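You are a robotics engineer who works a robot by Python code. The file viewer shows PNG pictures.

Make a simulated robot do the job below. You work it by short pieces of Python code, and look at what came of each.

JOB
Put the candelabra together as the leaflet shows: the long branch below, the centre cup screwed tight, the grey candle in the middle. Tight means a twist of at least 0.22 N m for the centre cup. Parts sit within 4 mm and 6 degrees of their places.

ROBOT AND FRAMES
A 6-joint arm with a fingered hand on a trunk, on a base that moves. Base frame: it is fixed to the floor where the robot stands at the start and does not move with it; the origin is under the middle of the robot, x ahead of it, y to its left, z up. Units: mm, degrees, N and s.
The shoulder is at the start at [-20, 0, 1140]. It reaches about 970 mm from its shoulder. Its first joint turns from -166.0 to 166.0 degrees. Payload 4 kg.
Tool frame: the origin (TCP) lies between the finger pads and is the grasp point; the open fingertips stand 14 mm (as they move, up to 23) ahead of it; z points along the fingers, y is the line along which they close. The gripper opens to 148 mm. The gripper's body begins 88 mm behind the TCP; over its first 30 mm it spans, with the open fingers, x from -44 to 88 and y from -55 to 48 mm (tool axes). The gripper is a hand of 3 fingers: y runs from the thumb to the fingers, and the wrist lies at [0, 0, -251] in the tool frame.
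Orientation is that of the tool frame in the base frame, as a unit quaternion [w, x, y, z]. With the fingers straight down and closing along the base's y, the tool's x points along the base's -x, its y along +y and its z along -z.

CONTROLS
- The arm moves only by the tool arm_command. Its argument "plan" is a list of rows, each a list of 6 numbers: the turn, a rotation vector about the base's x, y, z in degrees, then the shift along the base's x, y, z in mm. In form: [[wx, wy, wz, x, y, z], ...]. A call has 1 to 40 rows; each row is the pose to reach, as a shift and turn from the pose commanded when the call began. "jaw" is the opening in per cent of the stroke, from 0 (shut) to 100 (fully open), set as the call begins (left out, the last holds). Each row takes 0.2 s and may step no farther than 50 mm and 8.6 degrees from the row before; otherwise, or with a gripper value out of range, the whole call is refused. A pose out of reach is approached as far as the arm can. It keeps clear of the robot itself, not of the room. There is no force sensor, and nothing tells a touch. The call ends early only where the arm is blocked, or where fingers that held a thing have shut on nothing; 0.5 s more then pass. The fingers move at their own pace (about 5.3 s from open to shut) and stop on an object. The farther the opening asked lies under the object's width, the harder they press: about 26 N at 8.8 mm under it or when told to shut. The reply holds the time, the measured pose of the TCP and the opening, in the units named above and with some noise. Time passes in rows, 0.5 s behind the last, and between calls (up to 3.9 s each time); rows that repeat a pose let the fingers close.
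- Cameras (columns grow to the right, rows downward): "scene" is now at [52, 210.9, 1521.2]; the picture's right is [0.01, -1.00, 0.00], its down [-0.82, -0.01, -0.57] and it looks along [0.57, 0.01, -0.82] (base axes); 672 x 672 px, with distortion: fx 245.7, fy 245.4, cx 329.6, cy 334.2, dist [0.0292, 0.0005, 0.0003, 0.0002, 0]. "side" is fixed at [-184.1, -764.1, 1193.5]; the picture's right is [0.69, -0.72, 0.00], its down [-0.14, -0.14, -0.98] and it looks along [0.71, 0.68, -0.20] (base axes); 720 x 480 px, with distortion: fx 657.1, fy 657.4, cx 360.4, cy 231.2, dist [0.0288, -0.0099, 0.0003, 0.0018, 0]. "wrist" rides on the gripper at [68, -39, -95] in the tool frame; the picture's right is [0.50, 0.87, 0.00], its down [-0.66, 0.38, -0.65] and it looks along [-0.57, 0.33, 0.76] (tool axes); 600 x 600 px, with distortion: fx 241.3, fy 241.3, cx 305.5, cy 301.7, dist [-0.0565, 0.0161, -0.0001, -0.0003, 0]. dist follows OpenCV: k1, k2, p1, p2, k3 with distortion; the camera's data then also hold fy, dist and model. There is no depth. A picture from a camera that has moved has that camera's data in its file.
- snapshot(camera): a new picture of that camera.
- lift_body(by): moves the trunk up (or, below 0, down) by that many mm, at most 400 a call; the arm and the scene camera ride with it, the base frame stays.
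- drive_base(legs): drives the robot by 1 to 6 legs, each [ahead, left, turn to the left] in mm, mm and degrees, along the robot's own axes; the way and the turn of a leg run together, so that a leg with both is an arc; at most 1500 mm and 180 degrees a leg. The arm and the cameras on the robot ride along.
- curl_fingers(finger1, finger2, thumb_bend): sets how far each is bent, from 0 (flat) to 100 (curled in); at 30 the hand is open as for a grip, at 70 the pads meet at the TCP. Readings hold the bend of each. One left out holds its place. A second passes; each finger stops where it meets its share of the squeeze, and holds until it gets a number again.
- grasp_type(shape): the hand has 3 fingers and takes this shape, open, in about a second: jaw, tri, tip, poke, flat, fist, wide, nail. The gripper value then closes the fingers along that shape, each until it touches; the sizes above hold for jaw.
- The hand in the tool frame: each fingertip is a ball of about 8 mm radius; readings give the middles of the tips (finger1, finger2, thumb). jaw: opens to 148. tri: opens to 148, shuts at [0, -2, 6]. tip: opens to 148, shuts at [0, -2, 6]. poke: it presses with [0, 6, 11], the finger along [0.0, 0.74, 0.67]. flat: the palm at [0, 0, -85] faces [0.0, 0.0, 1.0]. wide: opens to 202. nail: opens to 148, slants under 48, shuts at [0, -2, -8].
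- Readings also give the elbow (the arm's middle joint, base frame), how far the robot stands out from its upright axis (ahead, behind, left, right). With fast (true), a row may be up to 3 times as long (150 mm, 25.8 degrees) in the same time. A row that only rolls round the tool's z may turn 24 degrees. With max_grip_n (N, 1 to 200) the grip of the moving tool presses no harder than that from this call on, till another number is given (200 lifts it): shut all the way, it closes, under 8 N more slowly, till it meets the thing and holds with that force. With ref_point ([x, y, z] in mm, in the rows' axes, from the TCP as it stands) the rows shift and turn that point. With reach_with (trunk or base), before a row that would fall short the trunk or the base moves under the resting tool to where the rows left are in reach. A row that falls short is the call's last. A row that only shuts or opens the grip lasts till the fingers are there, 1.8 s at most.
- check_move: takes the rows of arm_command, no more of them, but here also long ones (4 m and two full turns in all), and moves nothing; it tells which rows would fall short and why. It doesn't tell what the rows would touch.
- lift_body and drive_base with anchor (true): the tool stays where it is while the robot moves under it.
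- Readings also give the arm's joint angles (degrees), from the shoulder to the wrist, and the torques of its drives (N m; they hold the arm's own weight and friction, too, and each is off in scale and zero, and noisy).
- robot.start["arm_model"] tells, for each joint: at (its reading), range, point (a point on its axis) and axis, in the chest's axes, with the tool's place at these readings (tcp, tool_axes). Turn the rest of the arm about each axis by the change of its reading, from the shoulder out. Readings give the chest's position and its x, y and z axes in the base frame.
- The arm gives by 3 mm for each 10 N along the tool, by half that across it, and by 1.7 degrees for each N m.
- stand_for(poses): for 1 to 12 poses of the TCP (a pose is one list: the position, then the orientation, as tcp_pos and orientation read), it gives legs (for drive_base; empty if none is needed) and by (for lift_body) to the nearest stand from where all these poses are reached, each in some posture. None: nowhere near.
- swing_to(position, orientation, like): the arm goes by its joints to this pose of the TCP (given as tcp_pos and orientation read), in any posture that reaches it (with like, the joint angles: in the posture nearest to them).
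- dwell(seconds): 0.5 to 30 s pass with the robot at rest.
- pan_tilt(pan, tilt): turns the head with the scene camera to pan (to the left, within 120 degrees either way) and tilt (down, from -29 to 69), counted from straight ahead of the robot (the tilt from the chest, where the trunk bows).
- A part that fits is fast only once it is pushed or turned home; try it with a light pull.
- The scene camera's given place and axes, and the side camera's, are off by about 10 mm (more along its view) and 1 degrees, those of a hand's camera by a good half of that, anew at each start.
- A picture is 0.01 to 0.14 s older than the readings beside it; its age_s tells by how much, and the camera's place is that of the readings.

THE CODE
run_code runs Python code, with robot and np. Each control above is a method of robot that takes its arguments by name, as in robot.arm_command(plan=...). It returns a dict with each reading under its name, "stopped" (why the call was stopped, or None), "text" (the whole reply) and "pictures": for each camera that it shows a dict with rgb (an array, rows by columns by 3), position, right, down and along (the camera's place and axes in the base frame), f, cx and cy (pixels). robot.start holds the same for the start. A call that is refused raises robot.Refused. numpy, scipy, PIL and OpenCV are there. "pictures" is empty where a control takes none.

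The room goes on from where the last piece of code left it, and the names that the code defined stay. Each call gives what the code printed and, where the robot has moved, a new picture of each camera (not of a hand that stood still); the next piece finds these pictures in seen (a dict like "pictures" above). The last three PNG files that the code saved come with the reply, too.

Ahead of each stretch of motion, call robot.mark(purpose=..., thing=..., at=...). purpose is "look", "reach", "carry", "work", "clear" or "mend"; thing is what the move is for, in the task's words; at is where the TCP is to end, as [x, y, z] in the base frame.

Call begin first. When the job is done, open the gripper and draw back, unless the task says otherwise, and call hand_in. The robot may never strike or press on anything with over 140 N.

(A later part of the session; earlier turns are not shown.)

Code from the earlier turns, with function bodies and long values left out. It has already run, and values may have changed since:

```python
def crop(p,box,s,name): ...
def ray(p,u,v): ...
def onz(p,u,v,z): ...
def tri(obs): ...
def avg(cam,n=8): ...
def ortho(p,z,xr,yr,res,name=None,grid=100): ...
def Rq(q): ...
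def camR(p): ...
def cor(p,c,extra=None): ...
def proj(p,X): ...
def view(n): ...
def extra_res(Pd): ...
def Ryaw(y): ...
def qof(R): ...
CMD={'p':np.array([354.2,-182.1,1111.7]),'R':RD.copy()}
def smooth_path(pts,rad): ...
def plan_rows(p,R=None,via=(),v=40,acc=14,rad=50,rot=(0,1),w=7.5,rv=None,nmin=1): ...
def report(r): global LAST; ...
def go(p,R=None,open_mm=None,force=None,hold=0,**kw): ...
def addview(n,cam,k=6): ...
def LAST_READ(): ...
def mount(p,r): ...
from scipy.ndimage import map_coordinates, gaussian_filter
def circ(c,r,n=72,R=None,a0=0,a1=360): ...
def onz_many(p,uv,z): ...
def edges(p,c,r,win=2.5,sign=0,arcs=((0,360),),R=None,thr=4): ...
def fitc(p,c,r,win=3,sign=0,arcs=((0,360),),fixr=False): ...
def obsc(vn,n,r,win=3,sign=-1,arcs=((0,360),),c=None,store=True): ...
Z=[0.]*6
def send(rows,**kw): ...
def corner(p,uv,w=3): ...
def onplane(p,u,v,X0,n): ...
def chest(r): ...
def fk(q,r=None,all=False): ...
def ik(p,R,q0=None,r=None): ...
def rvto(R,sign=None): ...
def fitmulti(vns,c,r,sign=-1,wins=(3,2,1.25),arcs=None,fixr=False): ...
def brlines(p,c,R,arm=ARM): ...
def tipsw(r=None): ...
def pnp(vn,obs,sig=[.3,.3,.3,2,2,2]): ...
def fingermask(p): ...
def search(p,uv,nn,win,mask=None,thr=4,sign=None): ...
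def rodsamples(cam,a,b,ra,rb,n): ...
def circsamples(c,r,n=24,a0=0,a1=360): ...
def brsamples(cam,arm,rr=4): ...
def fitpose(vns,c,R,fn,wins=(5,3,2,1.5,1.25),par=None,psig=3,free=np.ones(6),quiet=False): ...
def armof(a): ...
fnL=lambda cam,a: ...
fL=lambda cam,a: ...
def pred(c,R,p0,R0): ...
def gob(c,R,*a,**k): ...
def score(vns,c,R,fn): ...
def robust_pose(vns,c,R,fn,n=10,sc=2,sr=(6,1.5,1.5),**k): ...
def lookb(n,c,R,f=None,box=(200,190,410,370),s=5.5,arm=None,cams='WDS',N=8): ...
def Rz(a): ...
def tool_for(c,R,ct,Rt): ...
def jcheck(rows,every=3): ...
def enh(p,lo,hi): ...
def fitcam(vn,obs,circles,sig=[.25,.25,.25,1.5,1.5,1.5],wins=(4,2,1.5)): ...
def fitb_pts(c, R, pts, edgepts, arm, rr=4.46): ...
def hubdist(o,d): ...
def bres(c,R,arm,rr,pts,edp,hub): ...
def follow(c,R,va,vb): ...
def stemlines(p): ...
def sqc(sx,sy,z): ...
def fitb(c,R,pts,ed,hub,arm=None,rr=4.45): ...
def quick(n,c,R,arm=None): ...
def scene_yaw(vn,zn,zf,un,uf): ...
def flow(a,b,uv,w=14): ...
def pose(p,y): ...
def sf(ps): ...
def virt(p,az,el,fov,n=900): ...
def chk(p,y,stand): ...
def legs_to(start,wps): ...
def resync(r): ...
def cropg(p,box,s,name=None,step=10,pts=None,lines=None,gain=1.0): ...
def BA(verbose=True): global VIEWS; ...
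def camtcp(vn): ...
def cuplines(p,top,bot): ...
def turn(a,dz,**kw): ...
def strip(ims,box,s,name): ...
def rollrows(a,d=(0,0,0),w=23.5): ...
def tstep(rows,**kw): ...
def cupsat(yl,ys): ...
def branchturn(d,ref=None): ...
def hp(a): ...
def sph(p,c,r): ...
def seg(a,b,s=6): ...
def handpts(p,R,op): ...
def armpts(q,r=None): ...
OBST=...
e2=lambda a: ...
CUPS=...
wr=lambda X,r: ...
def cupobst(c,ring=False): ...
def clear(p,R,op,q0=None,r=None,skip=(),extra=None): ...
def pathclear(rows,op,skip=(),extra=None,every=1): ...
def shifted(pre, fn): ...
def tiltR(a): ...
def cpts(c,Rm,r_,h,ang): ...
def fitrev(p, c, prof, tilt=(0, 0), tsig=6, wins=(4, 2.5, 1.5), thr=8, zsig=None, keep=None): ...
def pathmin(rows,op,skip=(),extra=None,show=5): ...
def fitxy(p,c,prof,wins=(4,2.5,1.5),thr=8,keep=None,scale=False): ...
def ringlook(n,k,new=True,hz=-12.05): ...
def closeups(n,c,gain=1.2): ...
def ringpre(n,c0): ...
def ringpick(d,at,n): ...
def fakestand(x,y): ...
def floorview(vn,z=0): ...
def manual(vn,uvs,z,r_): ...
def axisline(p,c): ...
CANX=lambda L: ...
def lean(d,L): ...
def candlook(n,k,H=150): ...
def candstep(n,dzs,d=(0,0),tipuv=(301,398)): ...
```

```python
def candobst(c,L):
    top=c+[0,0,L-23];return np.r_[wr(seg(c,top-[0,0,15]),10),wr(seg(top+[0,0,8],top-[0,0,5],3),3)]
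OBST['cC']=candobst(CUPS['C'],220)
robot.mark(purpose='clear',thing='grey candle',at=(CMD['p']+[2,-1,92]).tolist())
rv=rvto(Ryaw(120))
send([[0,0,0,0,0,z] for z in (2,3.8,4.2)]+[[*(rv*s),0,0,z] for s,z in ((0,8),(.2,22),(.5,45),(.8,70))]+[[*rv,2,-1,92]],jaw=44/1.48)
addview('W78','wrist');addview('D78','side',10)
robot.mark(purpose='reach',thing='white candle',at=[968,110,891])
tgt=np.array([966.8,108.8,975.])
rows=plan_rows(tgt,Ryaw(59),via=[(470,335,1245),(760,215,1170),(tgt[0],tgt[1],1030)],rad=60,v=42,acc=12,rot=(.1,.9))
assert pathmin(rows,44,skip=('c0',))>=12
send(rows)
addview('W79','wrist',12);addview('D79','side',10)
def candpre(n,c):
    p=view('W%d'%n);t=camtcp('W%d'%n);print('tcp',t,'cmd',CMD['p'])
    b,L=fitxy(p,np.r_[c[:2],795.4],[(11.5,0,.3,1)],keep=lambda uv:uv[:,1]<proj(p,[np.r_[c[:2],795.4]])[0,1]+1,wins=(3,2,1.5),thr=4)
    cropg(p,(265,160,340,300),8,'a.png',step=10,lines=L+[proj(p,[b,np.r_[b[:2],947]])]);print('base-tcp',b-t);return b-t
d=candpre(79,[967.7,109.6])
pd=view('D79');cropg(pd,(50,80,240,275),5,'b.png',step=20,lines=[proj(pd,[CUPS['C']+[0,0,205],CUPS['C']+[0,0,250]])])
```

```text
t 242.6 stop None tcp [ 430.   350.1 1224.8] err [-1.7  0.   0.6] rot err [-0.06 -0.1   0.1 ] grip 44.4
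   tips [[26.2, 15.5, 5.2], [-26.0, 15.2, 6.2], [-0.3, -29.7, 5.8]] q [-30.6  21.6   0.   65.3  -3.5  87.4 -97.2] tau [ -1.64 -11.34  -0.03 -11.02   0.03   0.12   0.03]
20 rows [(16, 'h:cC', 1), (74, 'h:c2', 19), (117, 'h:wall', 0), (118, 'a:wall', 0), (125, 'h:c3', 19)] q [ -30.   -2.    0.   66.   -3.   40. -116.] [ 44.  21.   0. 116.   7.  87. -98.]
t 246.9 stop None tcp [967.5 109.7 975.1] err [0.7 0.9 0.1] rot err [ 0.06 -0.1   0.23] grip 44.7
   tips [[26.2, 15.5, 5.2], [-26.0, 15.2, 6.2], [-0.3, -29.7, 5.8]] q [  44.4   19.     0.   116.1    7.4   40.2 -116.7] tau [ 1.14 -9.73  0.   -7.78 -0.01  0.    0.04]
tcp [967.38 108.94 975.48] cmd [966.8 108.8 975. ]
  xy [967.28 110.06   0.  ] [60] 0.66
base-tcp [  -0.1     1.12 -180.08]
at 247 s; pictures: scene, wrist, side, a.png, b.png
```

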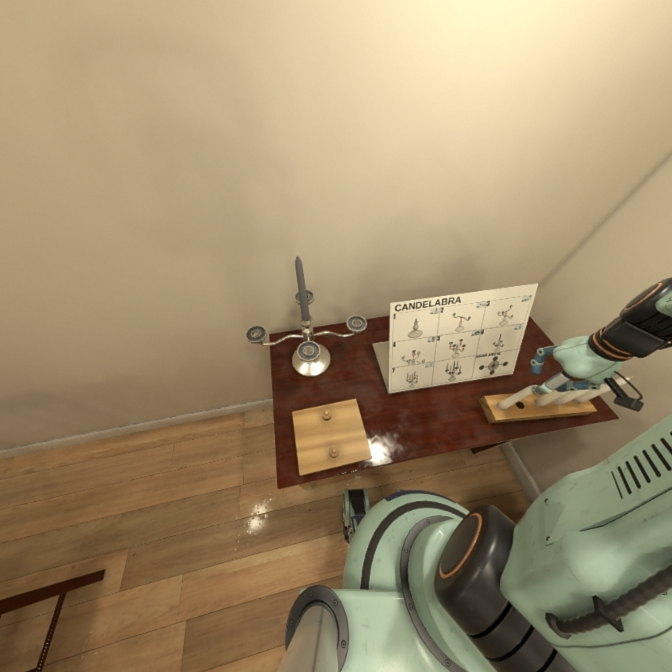

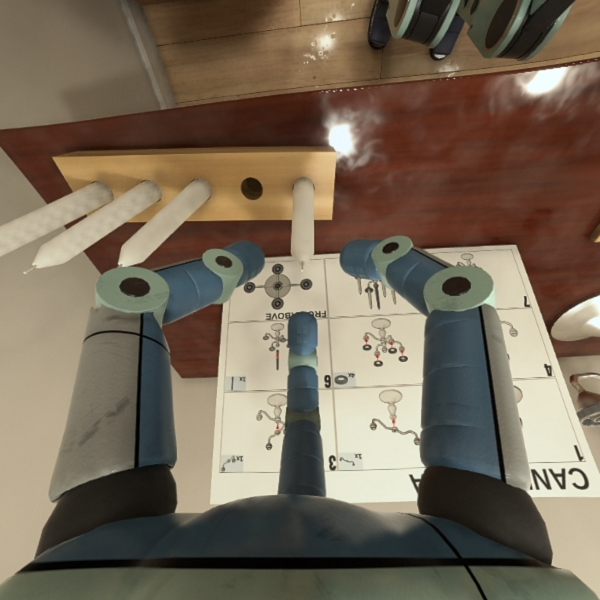

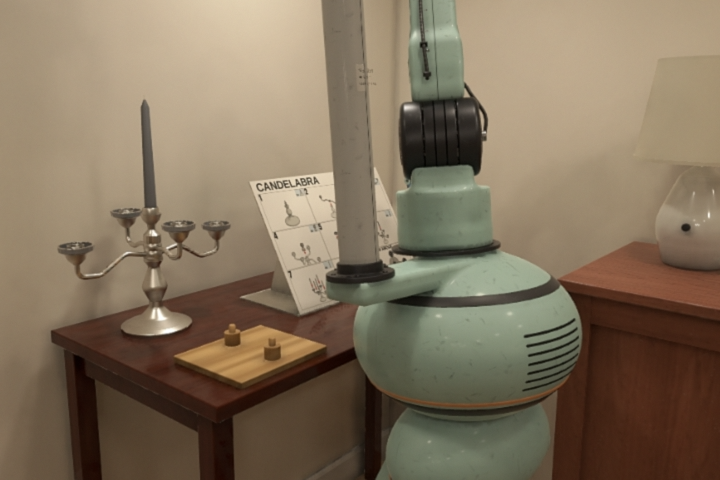

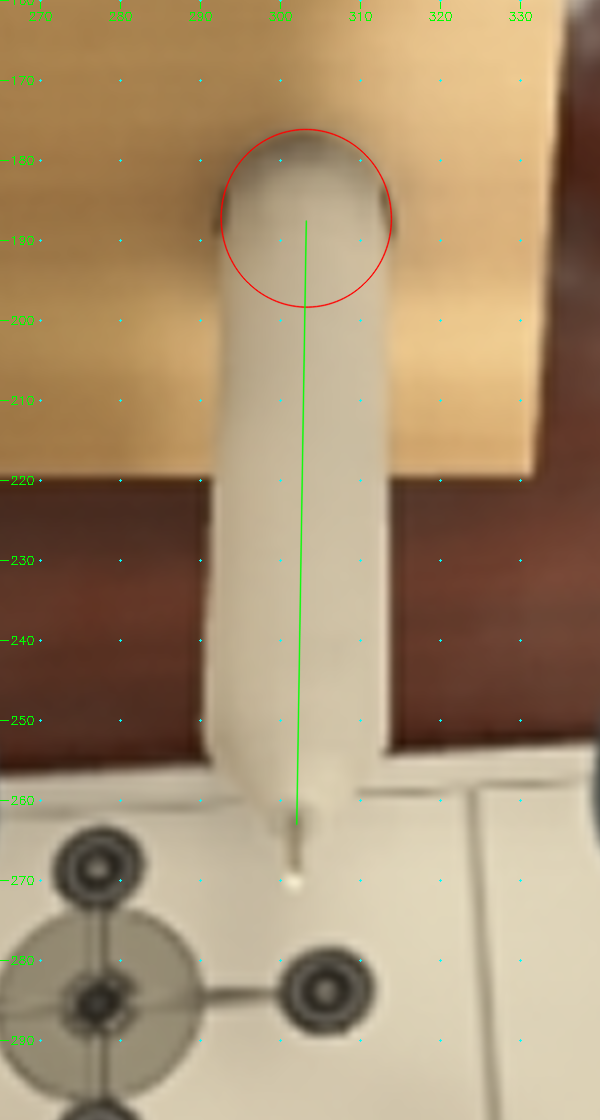

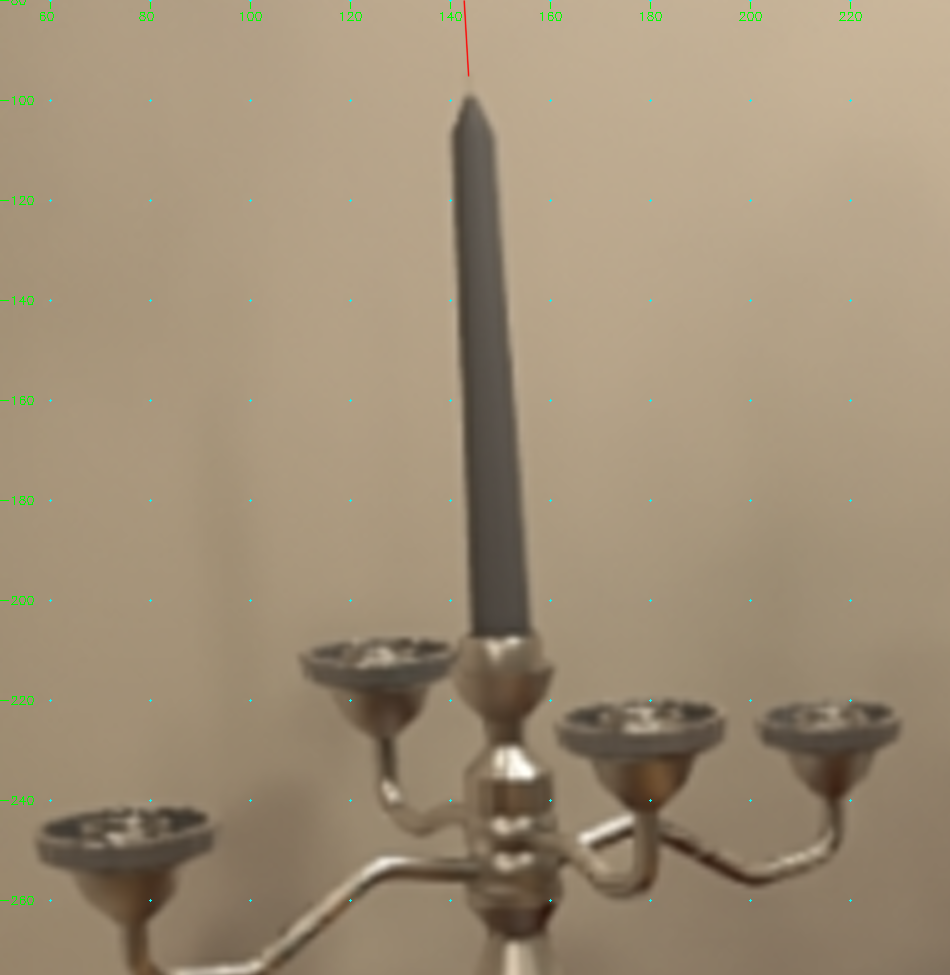

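```python
def candpick(n,d,k):
    go(CMD['p']+[d[0],d[1],-85],v=25,acc=9)
    addview('W%d'%n,'wrist',4);s0=avg('scene',3)
    send([Z],jaw=0,max_grip_n=10)
    if LAST['grip_width']>19: send([Z],jaw=0,max_grip_n=10)
    a=avg('wrist',4)
    robot.mark(purpose='carry',thing='white candle',at=(CUPS[k]+[0,0,101]).tolist())
    send([[0,0,0,0,0,z] for z in (3,8,15,23,32,41,48)])
    addview('W%d'%(n+1),'wrist',8);s1=avg('scene',3)
    print('in hand',flow(a,view('W%d'%(n+1)),[(301,400)],w=8),'rack',flow(s0,s1,[(484,397),(496,418)],w=6))
    strip([view('W%d'%n),a,view('W%d'%(n+1))],(255,165,350,430),4,'a.png')
candpick(80,(0.2,0.2),'F')
del OBST['c0']
tgt=CUPS['F']+[-.5,-1,124+11]
rows=plan_rows(tgt,Ryaw(120),via=[(960,112,1000),(640,240,1140),(545,435,1140),(tgt[0],tgt[1],1138)],rad=60,v=36,acc=9,rot=(.05,.6))
print(pathmin(rows,16,skip=('cupF',),extra=CANX(124),show=8))
```

```text
t 248.5 stop None tcp [968.9 110.1 890.2] err [1.9 1.1 0.2] rot err [ 0.21 -0.14  0.23] grip 44.7
   tips [[26.2, 15.5, 5.2], [-26.0, 15.2, 6.2], [-0.3, -29.7, 5.8]] q [  43.5   29.4    0.   117.4    9.8   28.5 -118.8] tau [  2.09 -11.01   0.21  -6.97   0.19   0.01  -0.02]
t 250.4 stop None tcp [968.9 110.1 890.1] err [1.9 1.1 0.1] rot err [ 0.21 -0.14  0.23] grip 14.5
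   tips [[12.7, 6.3, 6.1], [-13.2, 5.8, 6.1], [-0.2, -13.6, 4.6]] q [  43.5   29.4    0.   117.5    9.8   28.5 -118.9] tau [  1.56 -11.5   -0.02  -7.03   0.09   0.05   0.02]
t 252.1 stop None tcp [966.6 109.5 938.9] err [-0.4  0.5  0.9] rot err [ 0.21 -0.14  0.23] grip 14.6
   tips [[12.7, 6.3, 6.1], [-12.8, 7.2, 6.4], [-0.2, -13.6, 4.6]] q [  44.    23.2    0.   117.3    8.3   34.7 -117.5] tau [ 0.87 -9.95  0.2  -8.26 -0.01  0.13  0.03]
in hand [[ 2.67 -0.47]] rack [[-0.3  -0.13]
 [ 0.29  0.28]]
25 rows [(19, 'h:cC', 23), (19, 'h:wall', 23), (20, 'a:wall', 23), (48, 'x:leaf', 15), (48, 'x:stem', 24), (59, 'x:wall', 23), (65, 'x:cupC', 24), (67, 'h:c2', 0)] q [ -27.   -1.    0.   50.   -3.   36. -119.] [  44.   40.    0.  120.    8.   85. -101.]
19
at 252 s; pictures: scene, wrist, side, a.png
```

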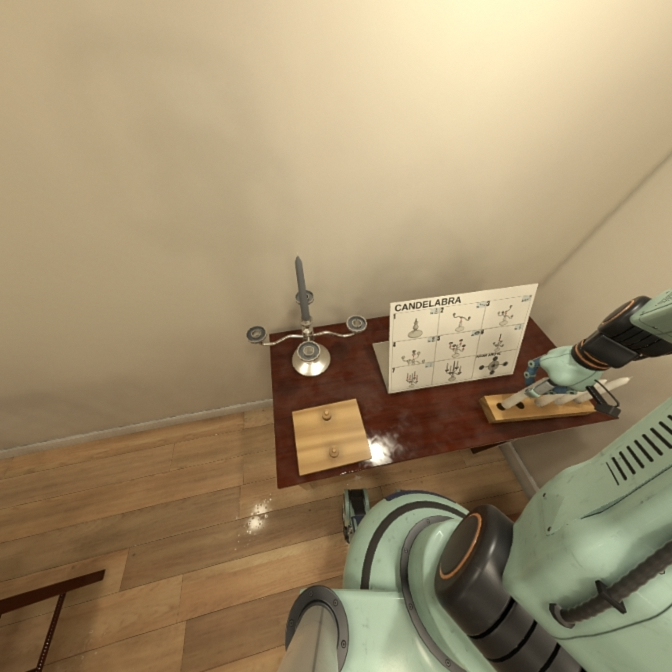

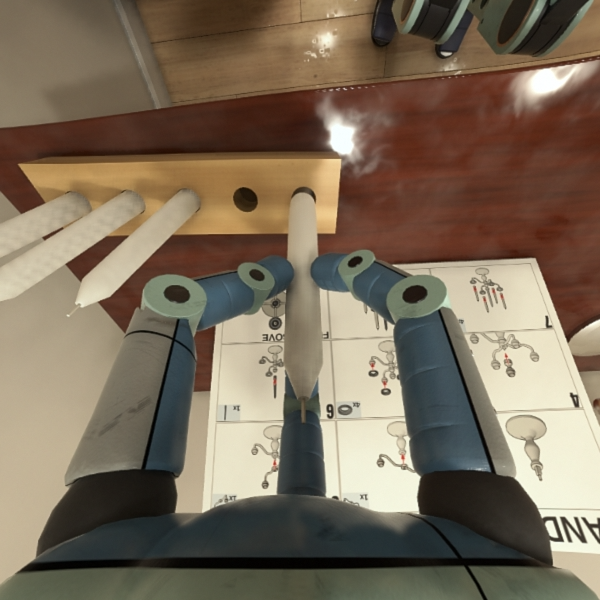

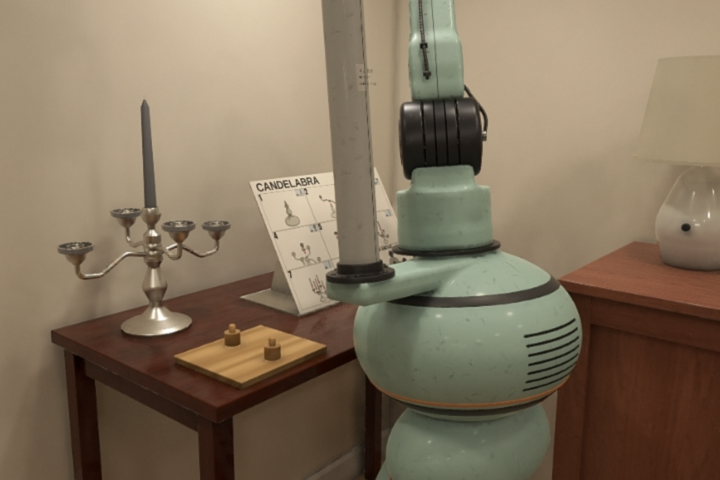

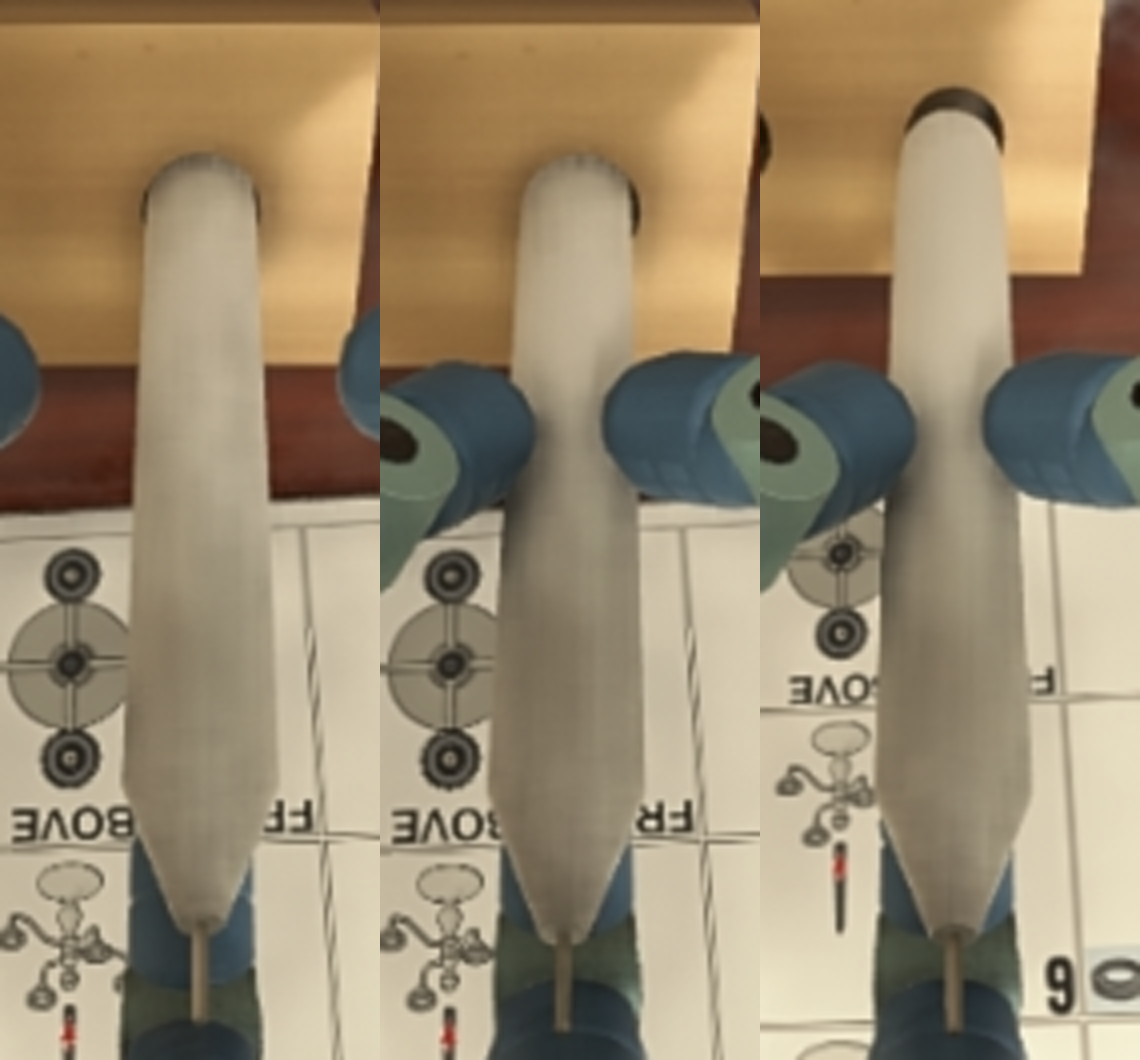

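```python
send(rows)
def sideaxis(vn,bg,k,hs,rfun):
    # lateral offset (mm, along the picture's right) of the candle from the cup's axis, by difference to a picture without it
    p=view(vn);A=p['rgb'].astype(float);o=[]
    for h in hs:
        c=CUPS[k]+[0,0,h];u,v=proj(p,[c])[0];d=c-p['position'];e=np.array([d[1],-d[0],0]);e/=np.linalg.norm(e);sc=proj(p,[c+e])[0,0]-u
        s=np.arange(-17,17.01,.1);pr=0
        for dv in range(-3,4):
            uu,vv=proj(p,[c+[0,0,dv*1.8]])[0];pr=pr+np.stack([map_coordinates(A[...,j],[np.full(len(s),vv),uu+s*sc],order=3) for j in range(3)],1)
        g=np.linalg.norm(np.gradient(pr,axis=0),axis=1);r_=rfun(h);sco=[np.interp(x-r_,s,g)+np.interp(x+r_,s,g) for x in np.arange(-5,5.01,.05)]
        o.append(round(float(np.arange(-5,5.01,.05)[np.argmax(sco)]),2))
    print('side offsets',dict(zip(hs,o)),'dir',e.round(2));return o,e
def wristoff(n,k,gap):
    p=view('W%d'%n);t=camtcp('W%d'%n)
    u0=proj(p,[CUPS[k]])[0]
    c,L=fitxy(p,CUPS[k],[(29.75,-3,.8,-1)],keep=lambda uv:(np.abs(uv[:,0]-302.5)>17)|(uv[:,1]<u0[1]),wins=(5,3,2.5))
    b,L2=fitxy(p,np.r_[t[:2],CUPS[k][2]+gap],[(10.3,0,.3,0)],keep=lambda uv:uv[:,1]<proj(p,[np.r_[t[:2],CUPS[k][2]+gap]])[0,1],wins=(2.5,2,1.5),thr=4)
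    print('ring',c,'foot',b,'cup-foot',c-b)
    cropg(p,(258,int(u0[1])-45,348,int(u0[1])+45),11,'a.png',step=10,lines=L+L2+[proj(p,circ(c,13.85))]);return c-b
candlook(82,'F');sideaxis('D82','D79','F',(25,45,70,95),lambda h:10.6-(h-11)*.019);wristoff(82,'F',12)
```

```text
t 257.4 stop None tcp [ 430.7  446.7 1115.4] err [1.1 1.3 1.4] rot err [-0.16 -0.04 -0.16] grip 14.6
   tips [[12.7, 6.3, 6.1], [-12.8, 7.2, 6.4], [0.3, -13.2, 5.4]] q [ -26.6   40.2    0.    50.8   -2.9   83.  -100.8] tau [ -1.98 -16.13  -0.01 -10.79   0.17   0.     0.02]
tcp [ 431.35  445.79 1115.04]
side offsets {25: 2.75, 45: 2.85, 70: 2.85, 95: 1.0} dir [ 0.89 -0.46  0.  ]
  xy [429.64 445.81   0.  ] [78] 0.42
  xy [432.91 444.98   0.  ] [64] 0.49
ring [429.64 445.81 979.  ] foot [432.91 444.98 991.  ] cup-foot [ -3.27   0.84 -12.  ]
at 257 s; pictures: scene, wrist, side, b.png, a.png
```

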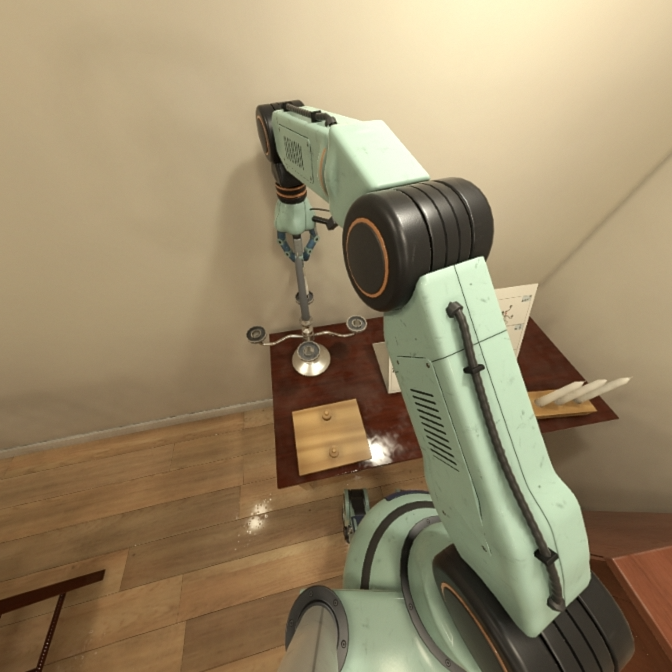

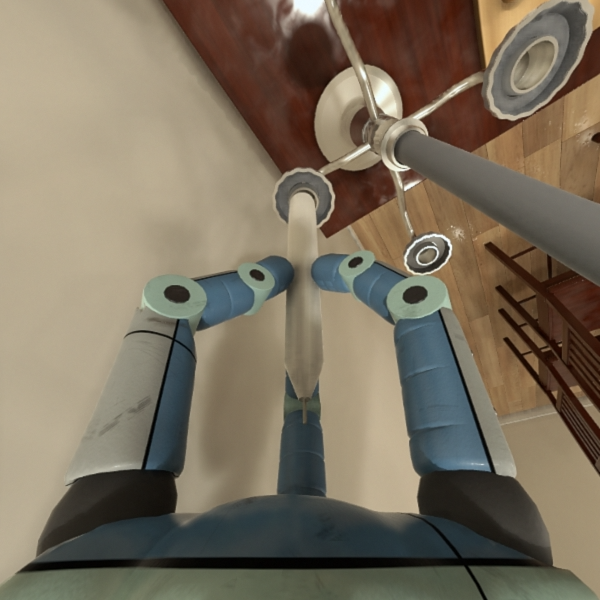

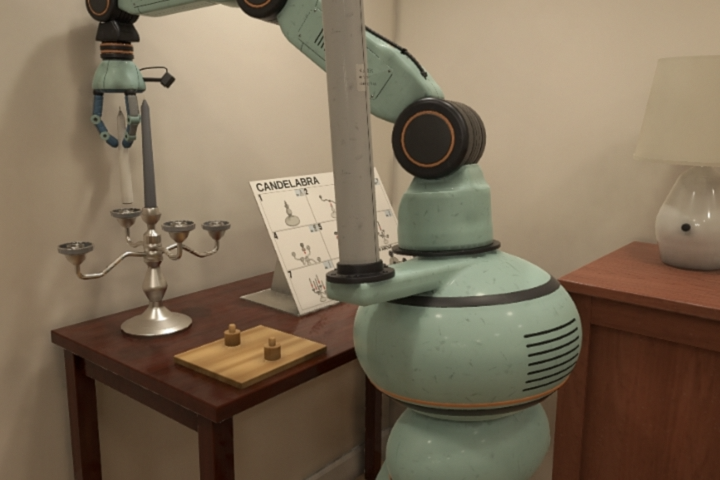

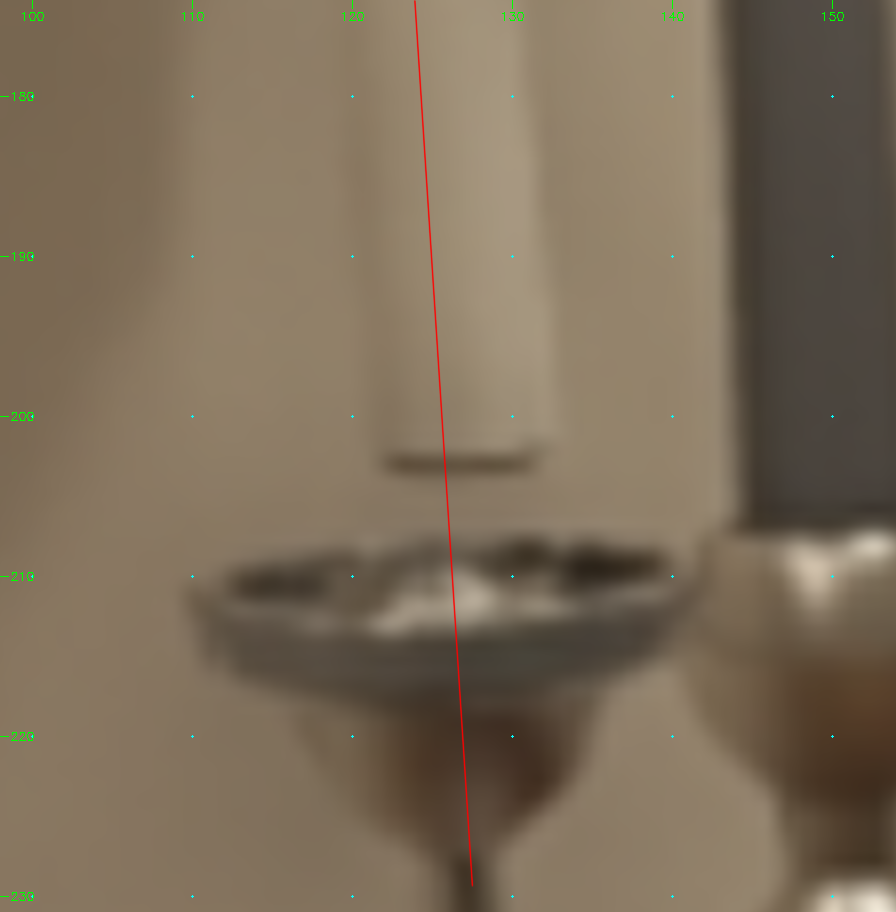

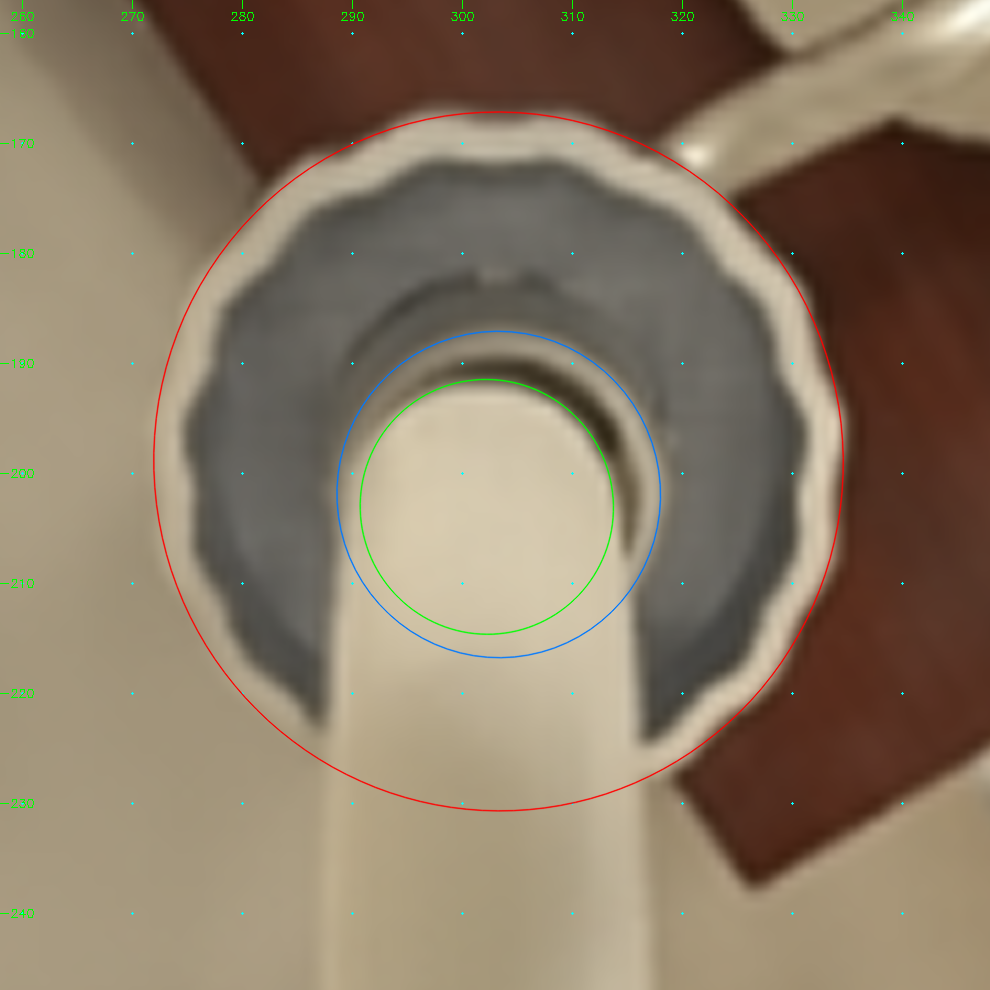

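```python
send([[0,0,0,-1.5,.3,-3],[0,0,0,-2.8,.6,-7],[0,0,0,-2.8,.6,-10]])
candlook(83,'F');sideaxis('D83','D79','F',(15,35,60,85),lambda h:10.6-(h-3)*.019);d=wristoff(83,'F',3)
```

```text
t 258.5 stop None tcp [ 428.4  445.9 1105.5] err [ 1.6 -0.1  1.5] rot err [-0.1   0.06 -0.1 ] grip 14.6
   tips [[12.7, 6.3, 6.1], [-11.6, 7.1, 5.6], [0.3, -13.2, 5.4]] q [ -26.7   40.5    0.    52.    -2.9   81.6 -100.6] tau [ -1.55 -15.67  -0.44 -10.72   0.12   0.07   0.02]
tcp [ 428.55  446.41 1104.2 ]
side offsets {15: -0.3, 35: 0.3, 60: -0.1, 85: -1.15} dir [ 0.89 -0.46  0.  ]
  xy [429.62 446.59   0.  ] [74] 0.46
  xy [430.62 446.17   0.  ] [67] 0.67
ring [429.62 446.59 979.  ] foot [430.62 446.17 982.  ] cup-foot [-0.99  0.42 -3.  ]
at 258 s; pictures: scene, wrist, side, b.png, a.png
```

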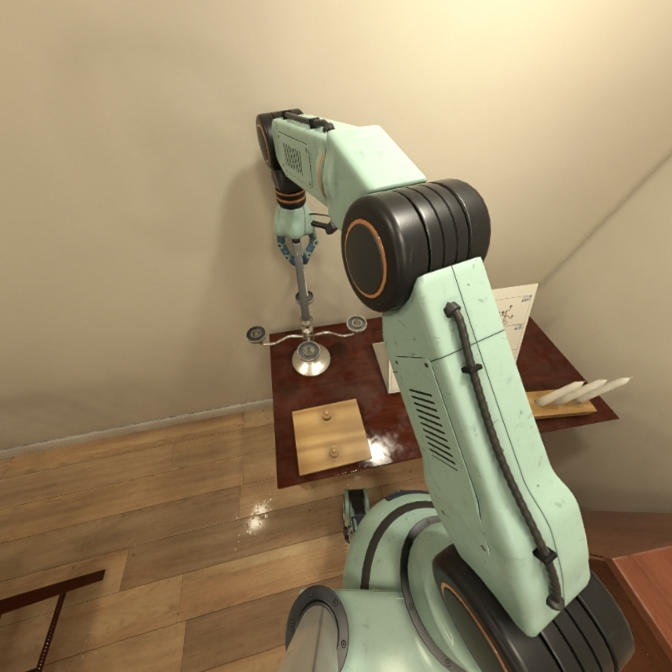

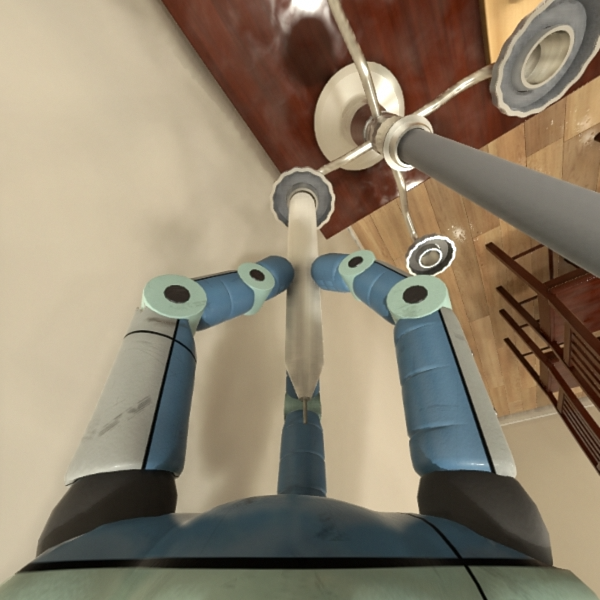

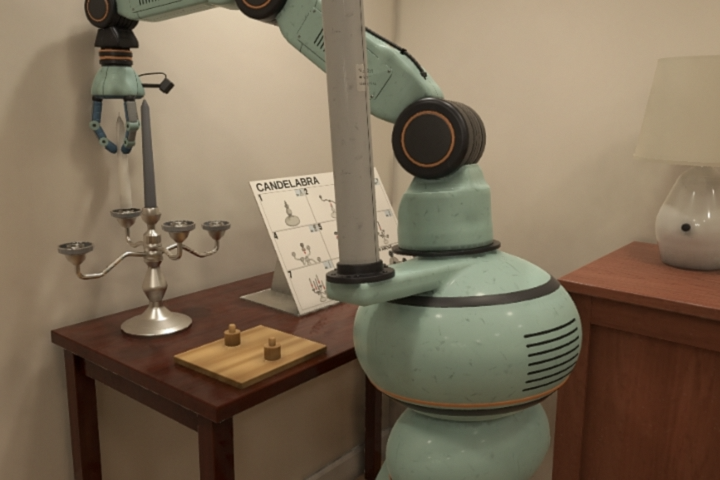

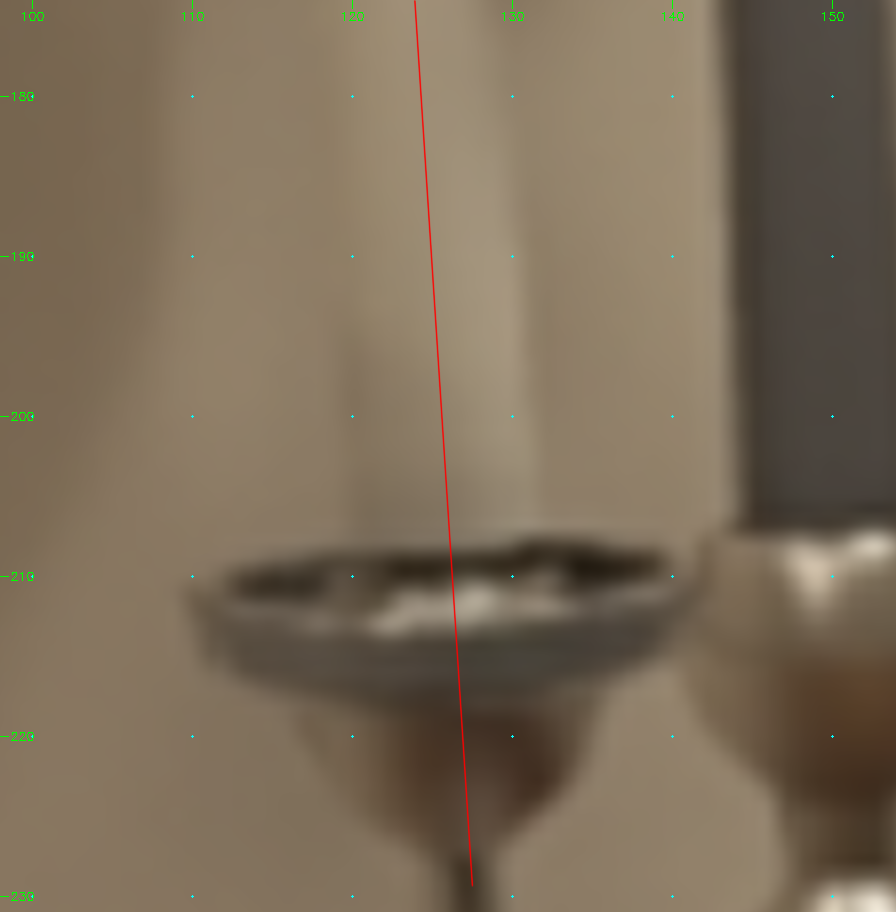

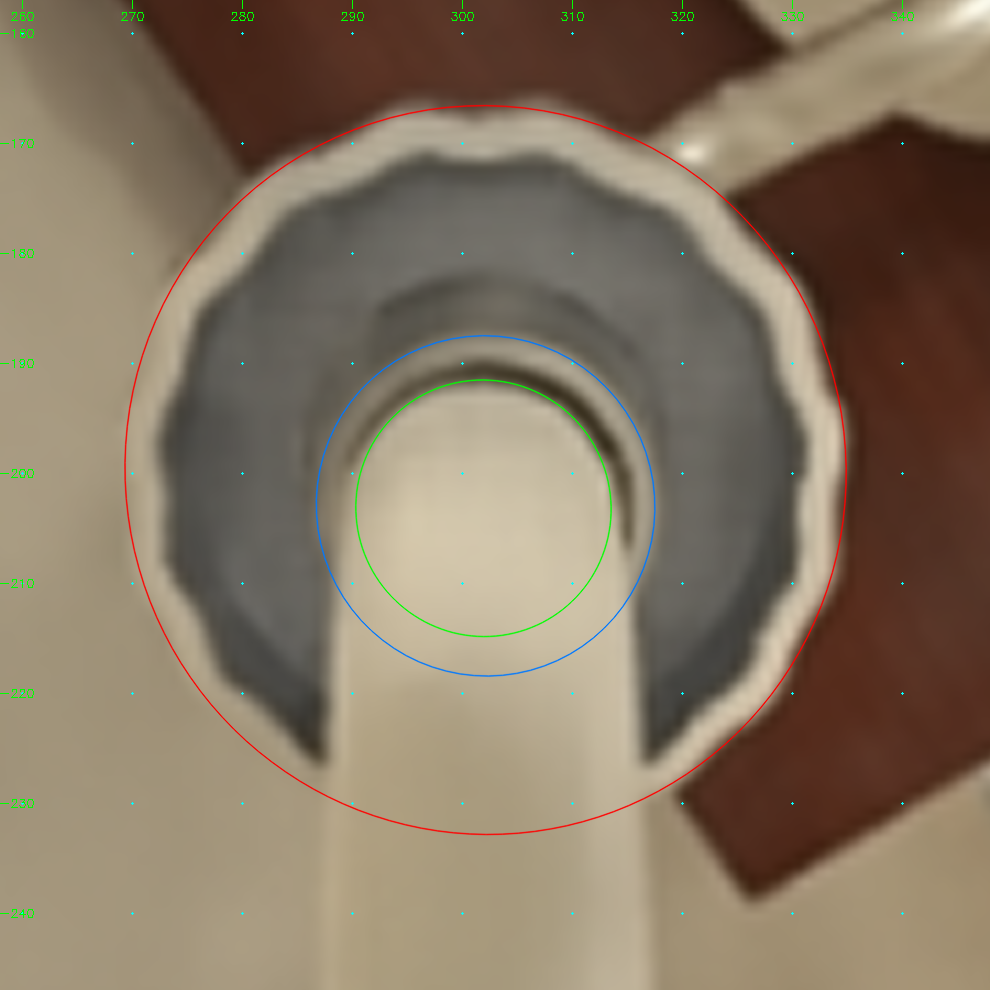

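```python
def candin(n,d,tot):
    z0=camtcp('W%d'%(n-1))[2];tau0=LAST['joint torques'][3]
    candstep(n,(-2,-5,-9,-13),d)
    f=flow(view('W%d'%(n-1)),view('W%d'%n),[(302,400)],w=8)[0]
    assert f[1]<2.5 and LAST['joint torques'][3]-tau0<1.8,'resistance'
    robot.mark(purpose='work',thing='white candle',at=(CMD['p']+[0,0,13-tot]).tolist())
    r=tot-13;candstep(n+1,(-r*.3,-r*.62,-r*.87,-r))
candin(84,(-.4,0),27)
```

```text
t 259.7 stop None tcp [ 426.5  447.  1091.1] err [0.1 1.  0.1] rot err [-0.1   0.06 -0.1 ] grip 14.6
   tips [[12.7, 6.3, 6.1], [-11.6, 7.1, 5.6], [0.3, -13.2, 5.4]] q [ -26.7   40.9    0.    53.6   -3.    79.6 -100.5] tau [ -1.93 -15.95  -0.04 -10.84   0.07  -0.03   0.02]
tcp [ 427.35  447.41 1091.36] in hand [[-0.14  0.04]] side tip/palm [[-0.30000001192092896, 7.409999847412109], [-0.33000001311302185, 7.539999961853027]] cups [[-0.02, 0.02], [-0.05, 0.03], [0.01, -0.0]]
t 262.1 stop None tcp [ 426.4  446.7 1079.9] err [-0.   0.7  2.9] rot err [-0.04  0.16 -0.1 ] grip 14.7
   tips [[12.7, 6.3, 6.1], [-12.0, 6.3, 5.0], [0.3, -13.2, 5.4]] q [ -26.7   41.     0.    55.4   -3.    77.6 -100.4] tau [ -1.68 -13.4    0.    -8.98   0.25   0.04   0.02]
tcp [ 426.59  445.91 1079.36] in hand [[0.27 0.66]] side tip/palm [[0.5, 6.070000171661377], [0.6299999952316284, 6.409999847412109]] cups [[0.03, 0.05], [0.13, -0.04], [0.0, 0.05]]
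at 262 s; pictures: scene, wrist, side, b.png, a.png
```

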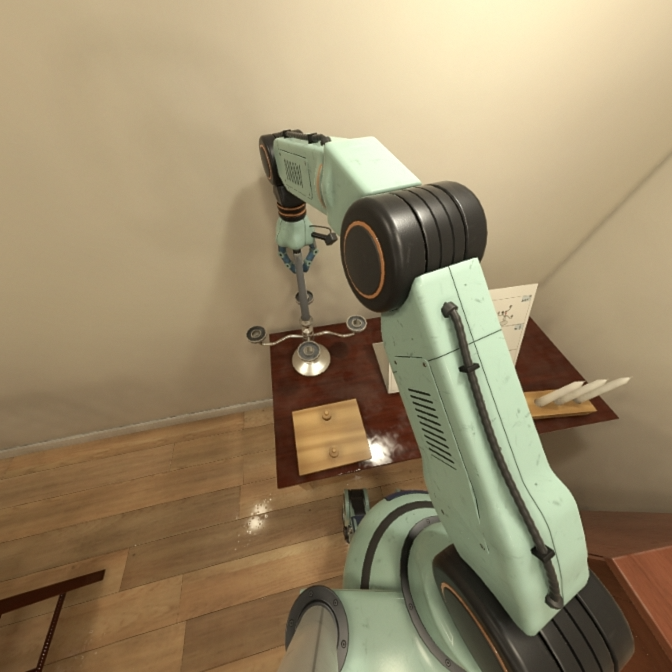

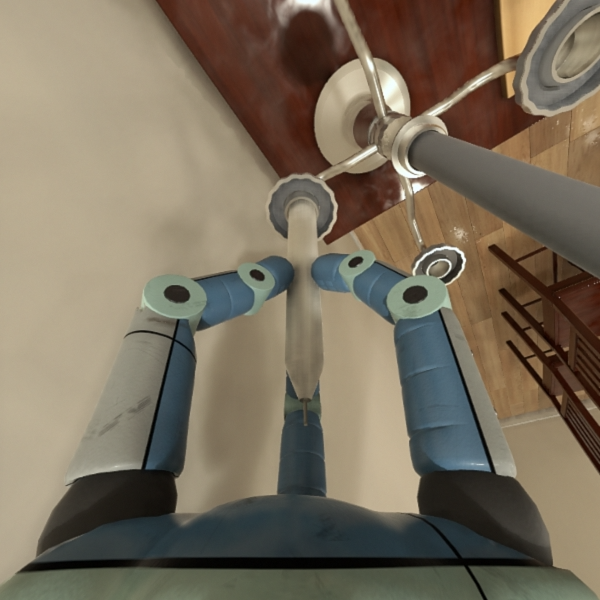

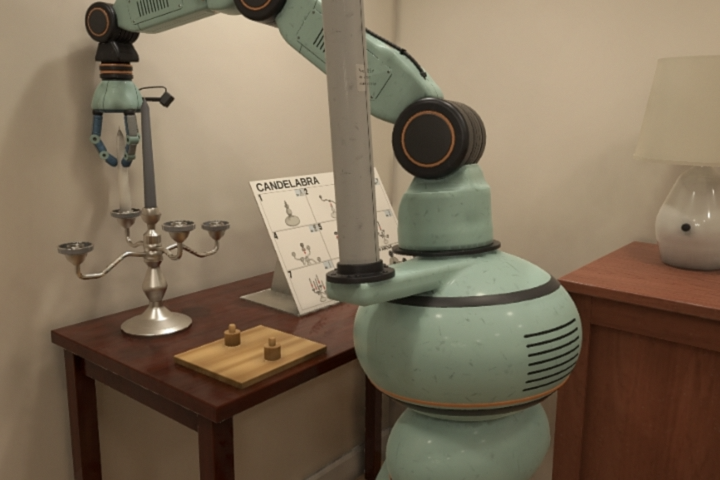

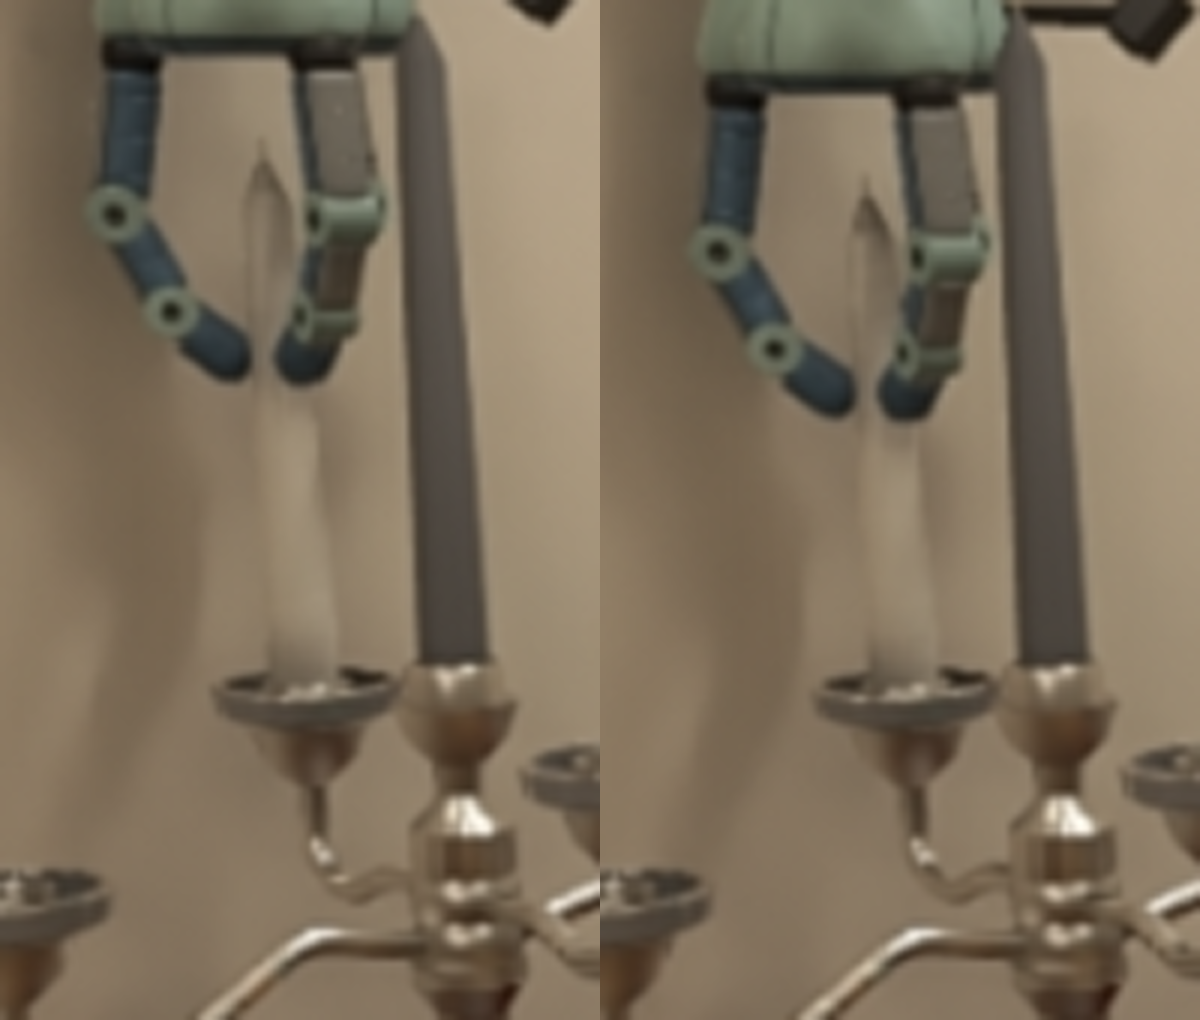

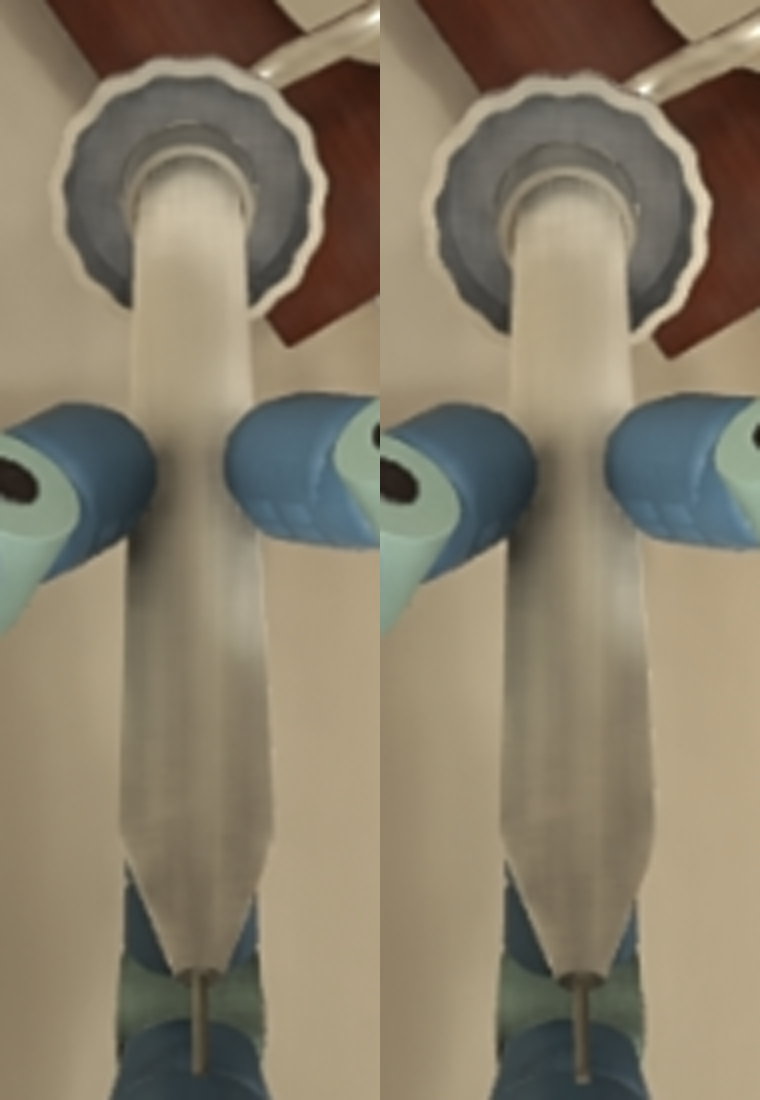

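```python
OBST['cF']=candobst(CUPS['F'],180)
def candrelease(n,d=(1,0)):
    robot.mark(purpose='clear',thing='white candle',at=(CMD['p']+[d[0],d[1],92]).tolist())
    rv=rvto(Ryaw(120))
    rows=[[0,0,0,0,0,z] for z in (1,2,2.5)]+[[*(rv*s),d[0]*s,d[1]*s,z] for s,z in ((0,7),(.2,21),(.5,44),(.8,69),(1,92))]
    assert 'every row is in reach' in robot.check_move(plan=rows)['text']
    send(rows,jaw=41/1.48);addview('W%d'%n,'wrist');addview('D%d'%n,'side',8)
candrelease(86,(3,1))
robot.mark(purpose='reach',thing='white candle',at=[1080,108,891])
tgt=np.array([1079.0,107.2,975.])
rows=plan_rows(tgt,Ryaw(47),via=[(470,447,1180),(560,440,1180),(800,250,1130),(tgt[0],tgt[1],1030)],rad=60,v=42,acc=12,rot=(.3,.9))
assert pathmin(rows,42,skip=('c2',))>=9
send(rows)
addview('W87','wrist',12);addview('D87','side',10)
d=candpre(87,[1080.2,108.3])
pd=view('D87');cropg(pd,(50,80,240,275),5,'b.png',step=20,lines=[proj(pd,[CUPS[k]+[0,0,h],CUPS[k]+[0,0,h+30]]) for k,h in (('C',205),('F',165))])
```

```text
t 264.9 stop None tcp [ 429.7  446.  1170. ] err [ 0.3 -1.   1. ] rot err [-0.04  0.16 -0.1 ] grip 42.3
   tips [[25.8, 14.0, 5.9], [-24.7, 13.8, 6.3], [0.2, -28.1, 5.2]] q [ -26.9   41.3    0.    40.    -2.9   92.8 -100.9] tau [ -2.52 -15.73   0.45 -11.05   0.03   0.17   0.07]
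23 rows [(18, 'a:wall', 0), (18, 'h:cF', 1), (18, 'h:wall', 0), (26, 'h:cC', 0), (34, 'h:c3', 22)] q [ -26.    7.    0.   40.   -3.   49. -121.] [  52.   41.    0.  104.    7.   93. -102.]
t 269.9 stop None tcp [1079.9  108.1  976.4] err [0.9 0.9 1.4] rot err [-0.05  0.11  0.03] grip 39.8
   tips [[25.8, 14.0, 5.9], [-24.7, 13.8, 6.3], [-0.8, -28.7, 6.1]] q [  52.1   30.7    0.    96.1    6.9   49.4 -111.2] tau [  1.38 -12.3   -0.06  -9.6    0.02  -0.03   0.06]
tcp [1080.6   106.9   976.41] cmd [1079.   107.2  975. ]
  xy [1079.82  107.23    0.  ] [59] 1.0
base-tcp [  -0.78    0.33 -181.01]
at 270 s; pictures: scene, wrist, side, a.png, b.png
```

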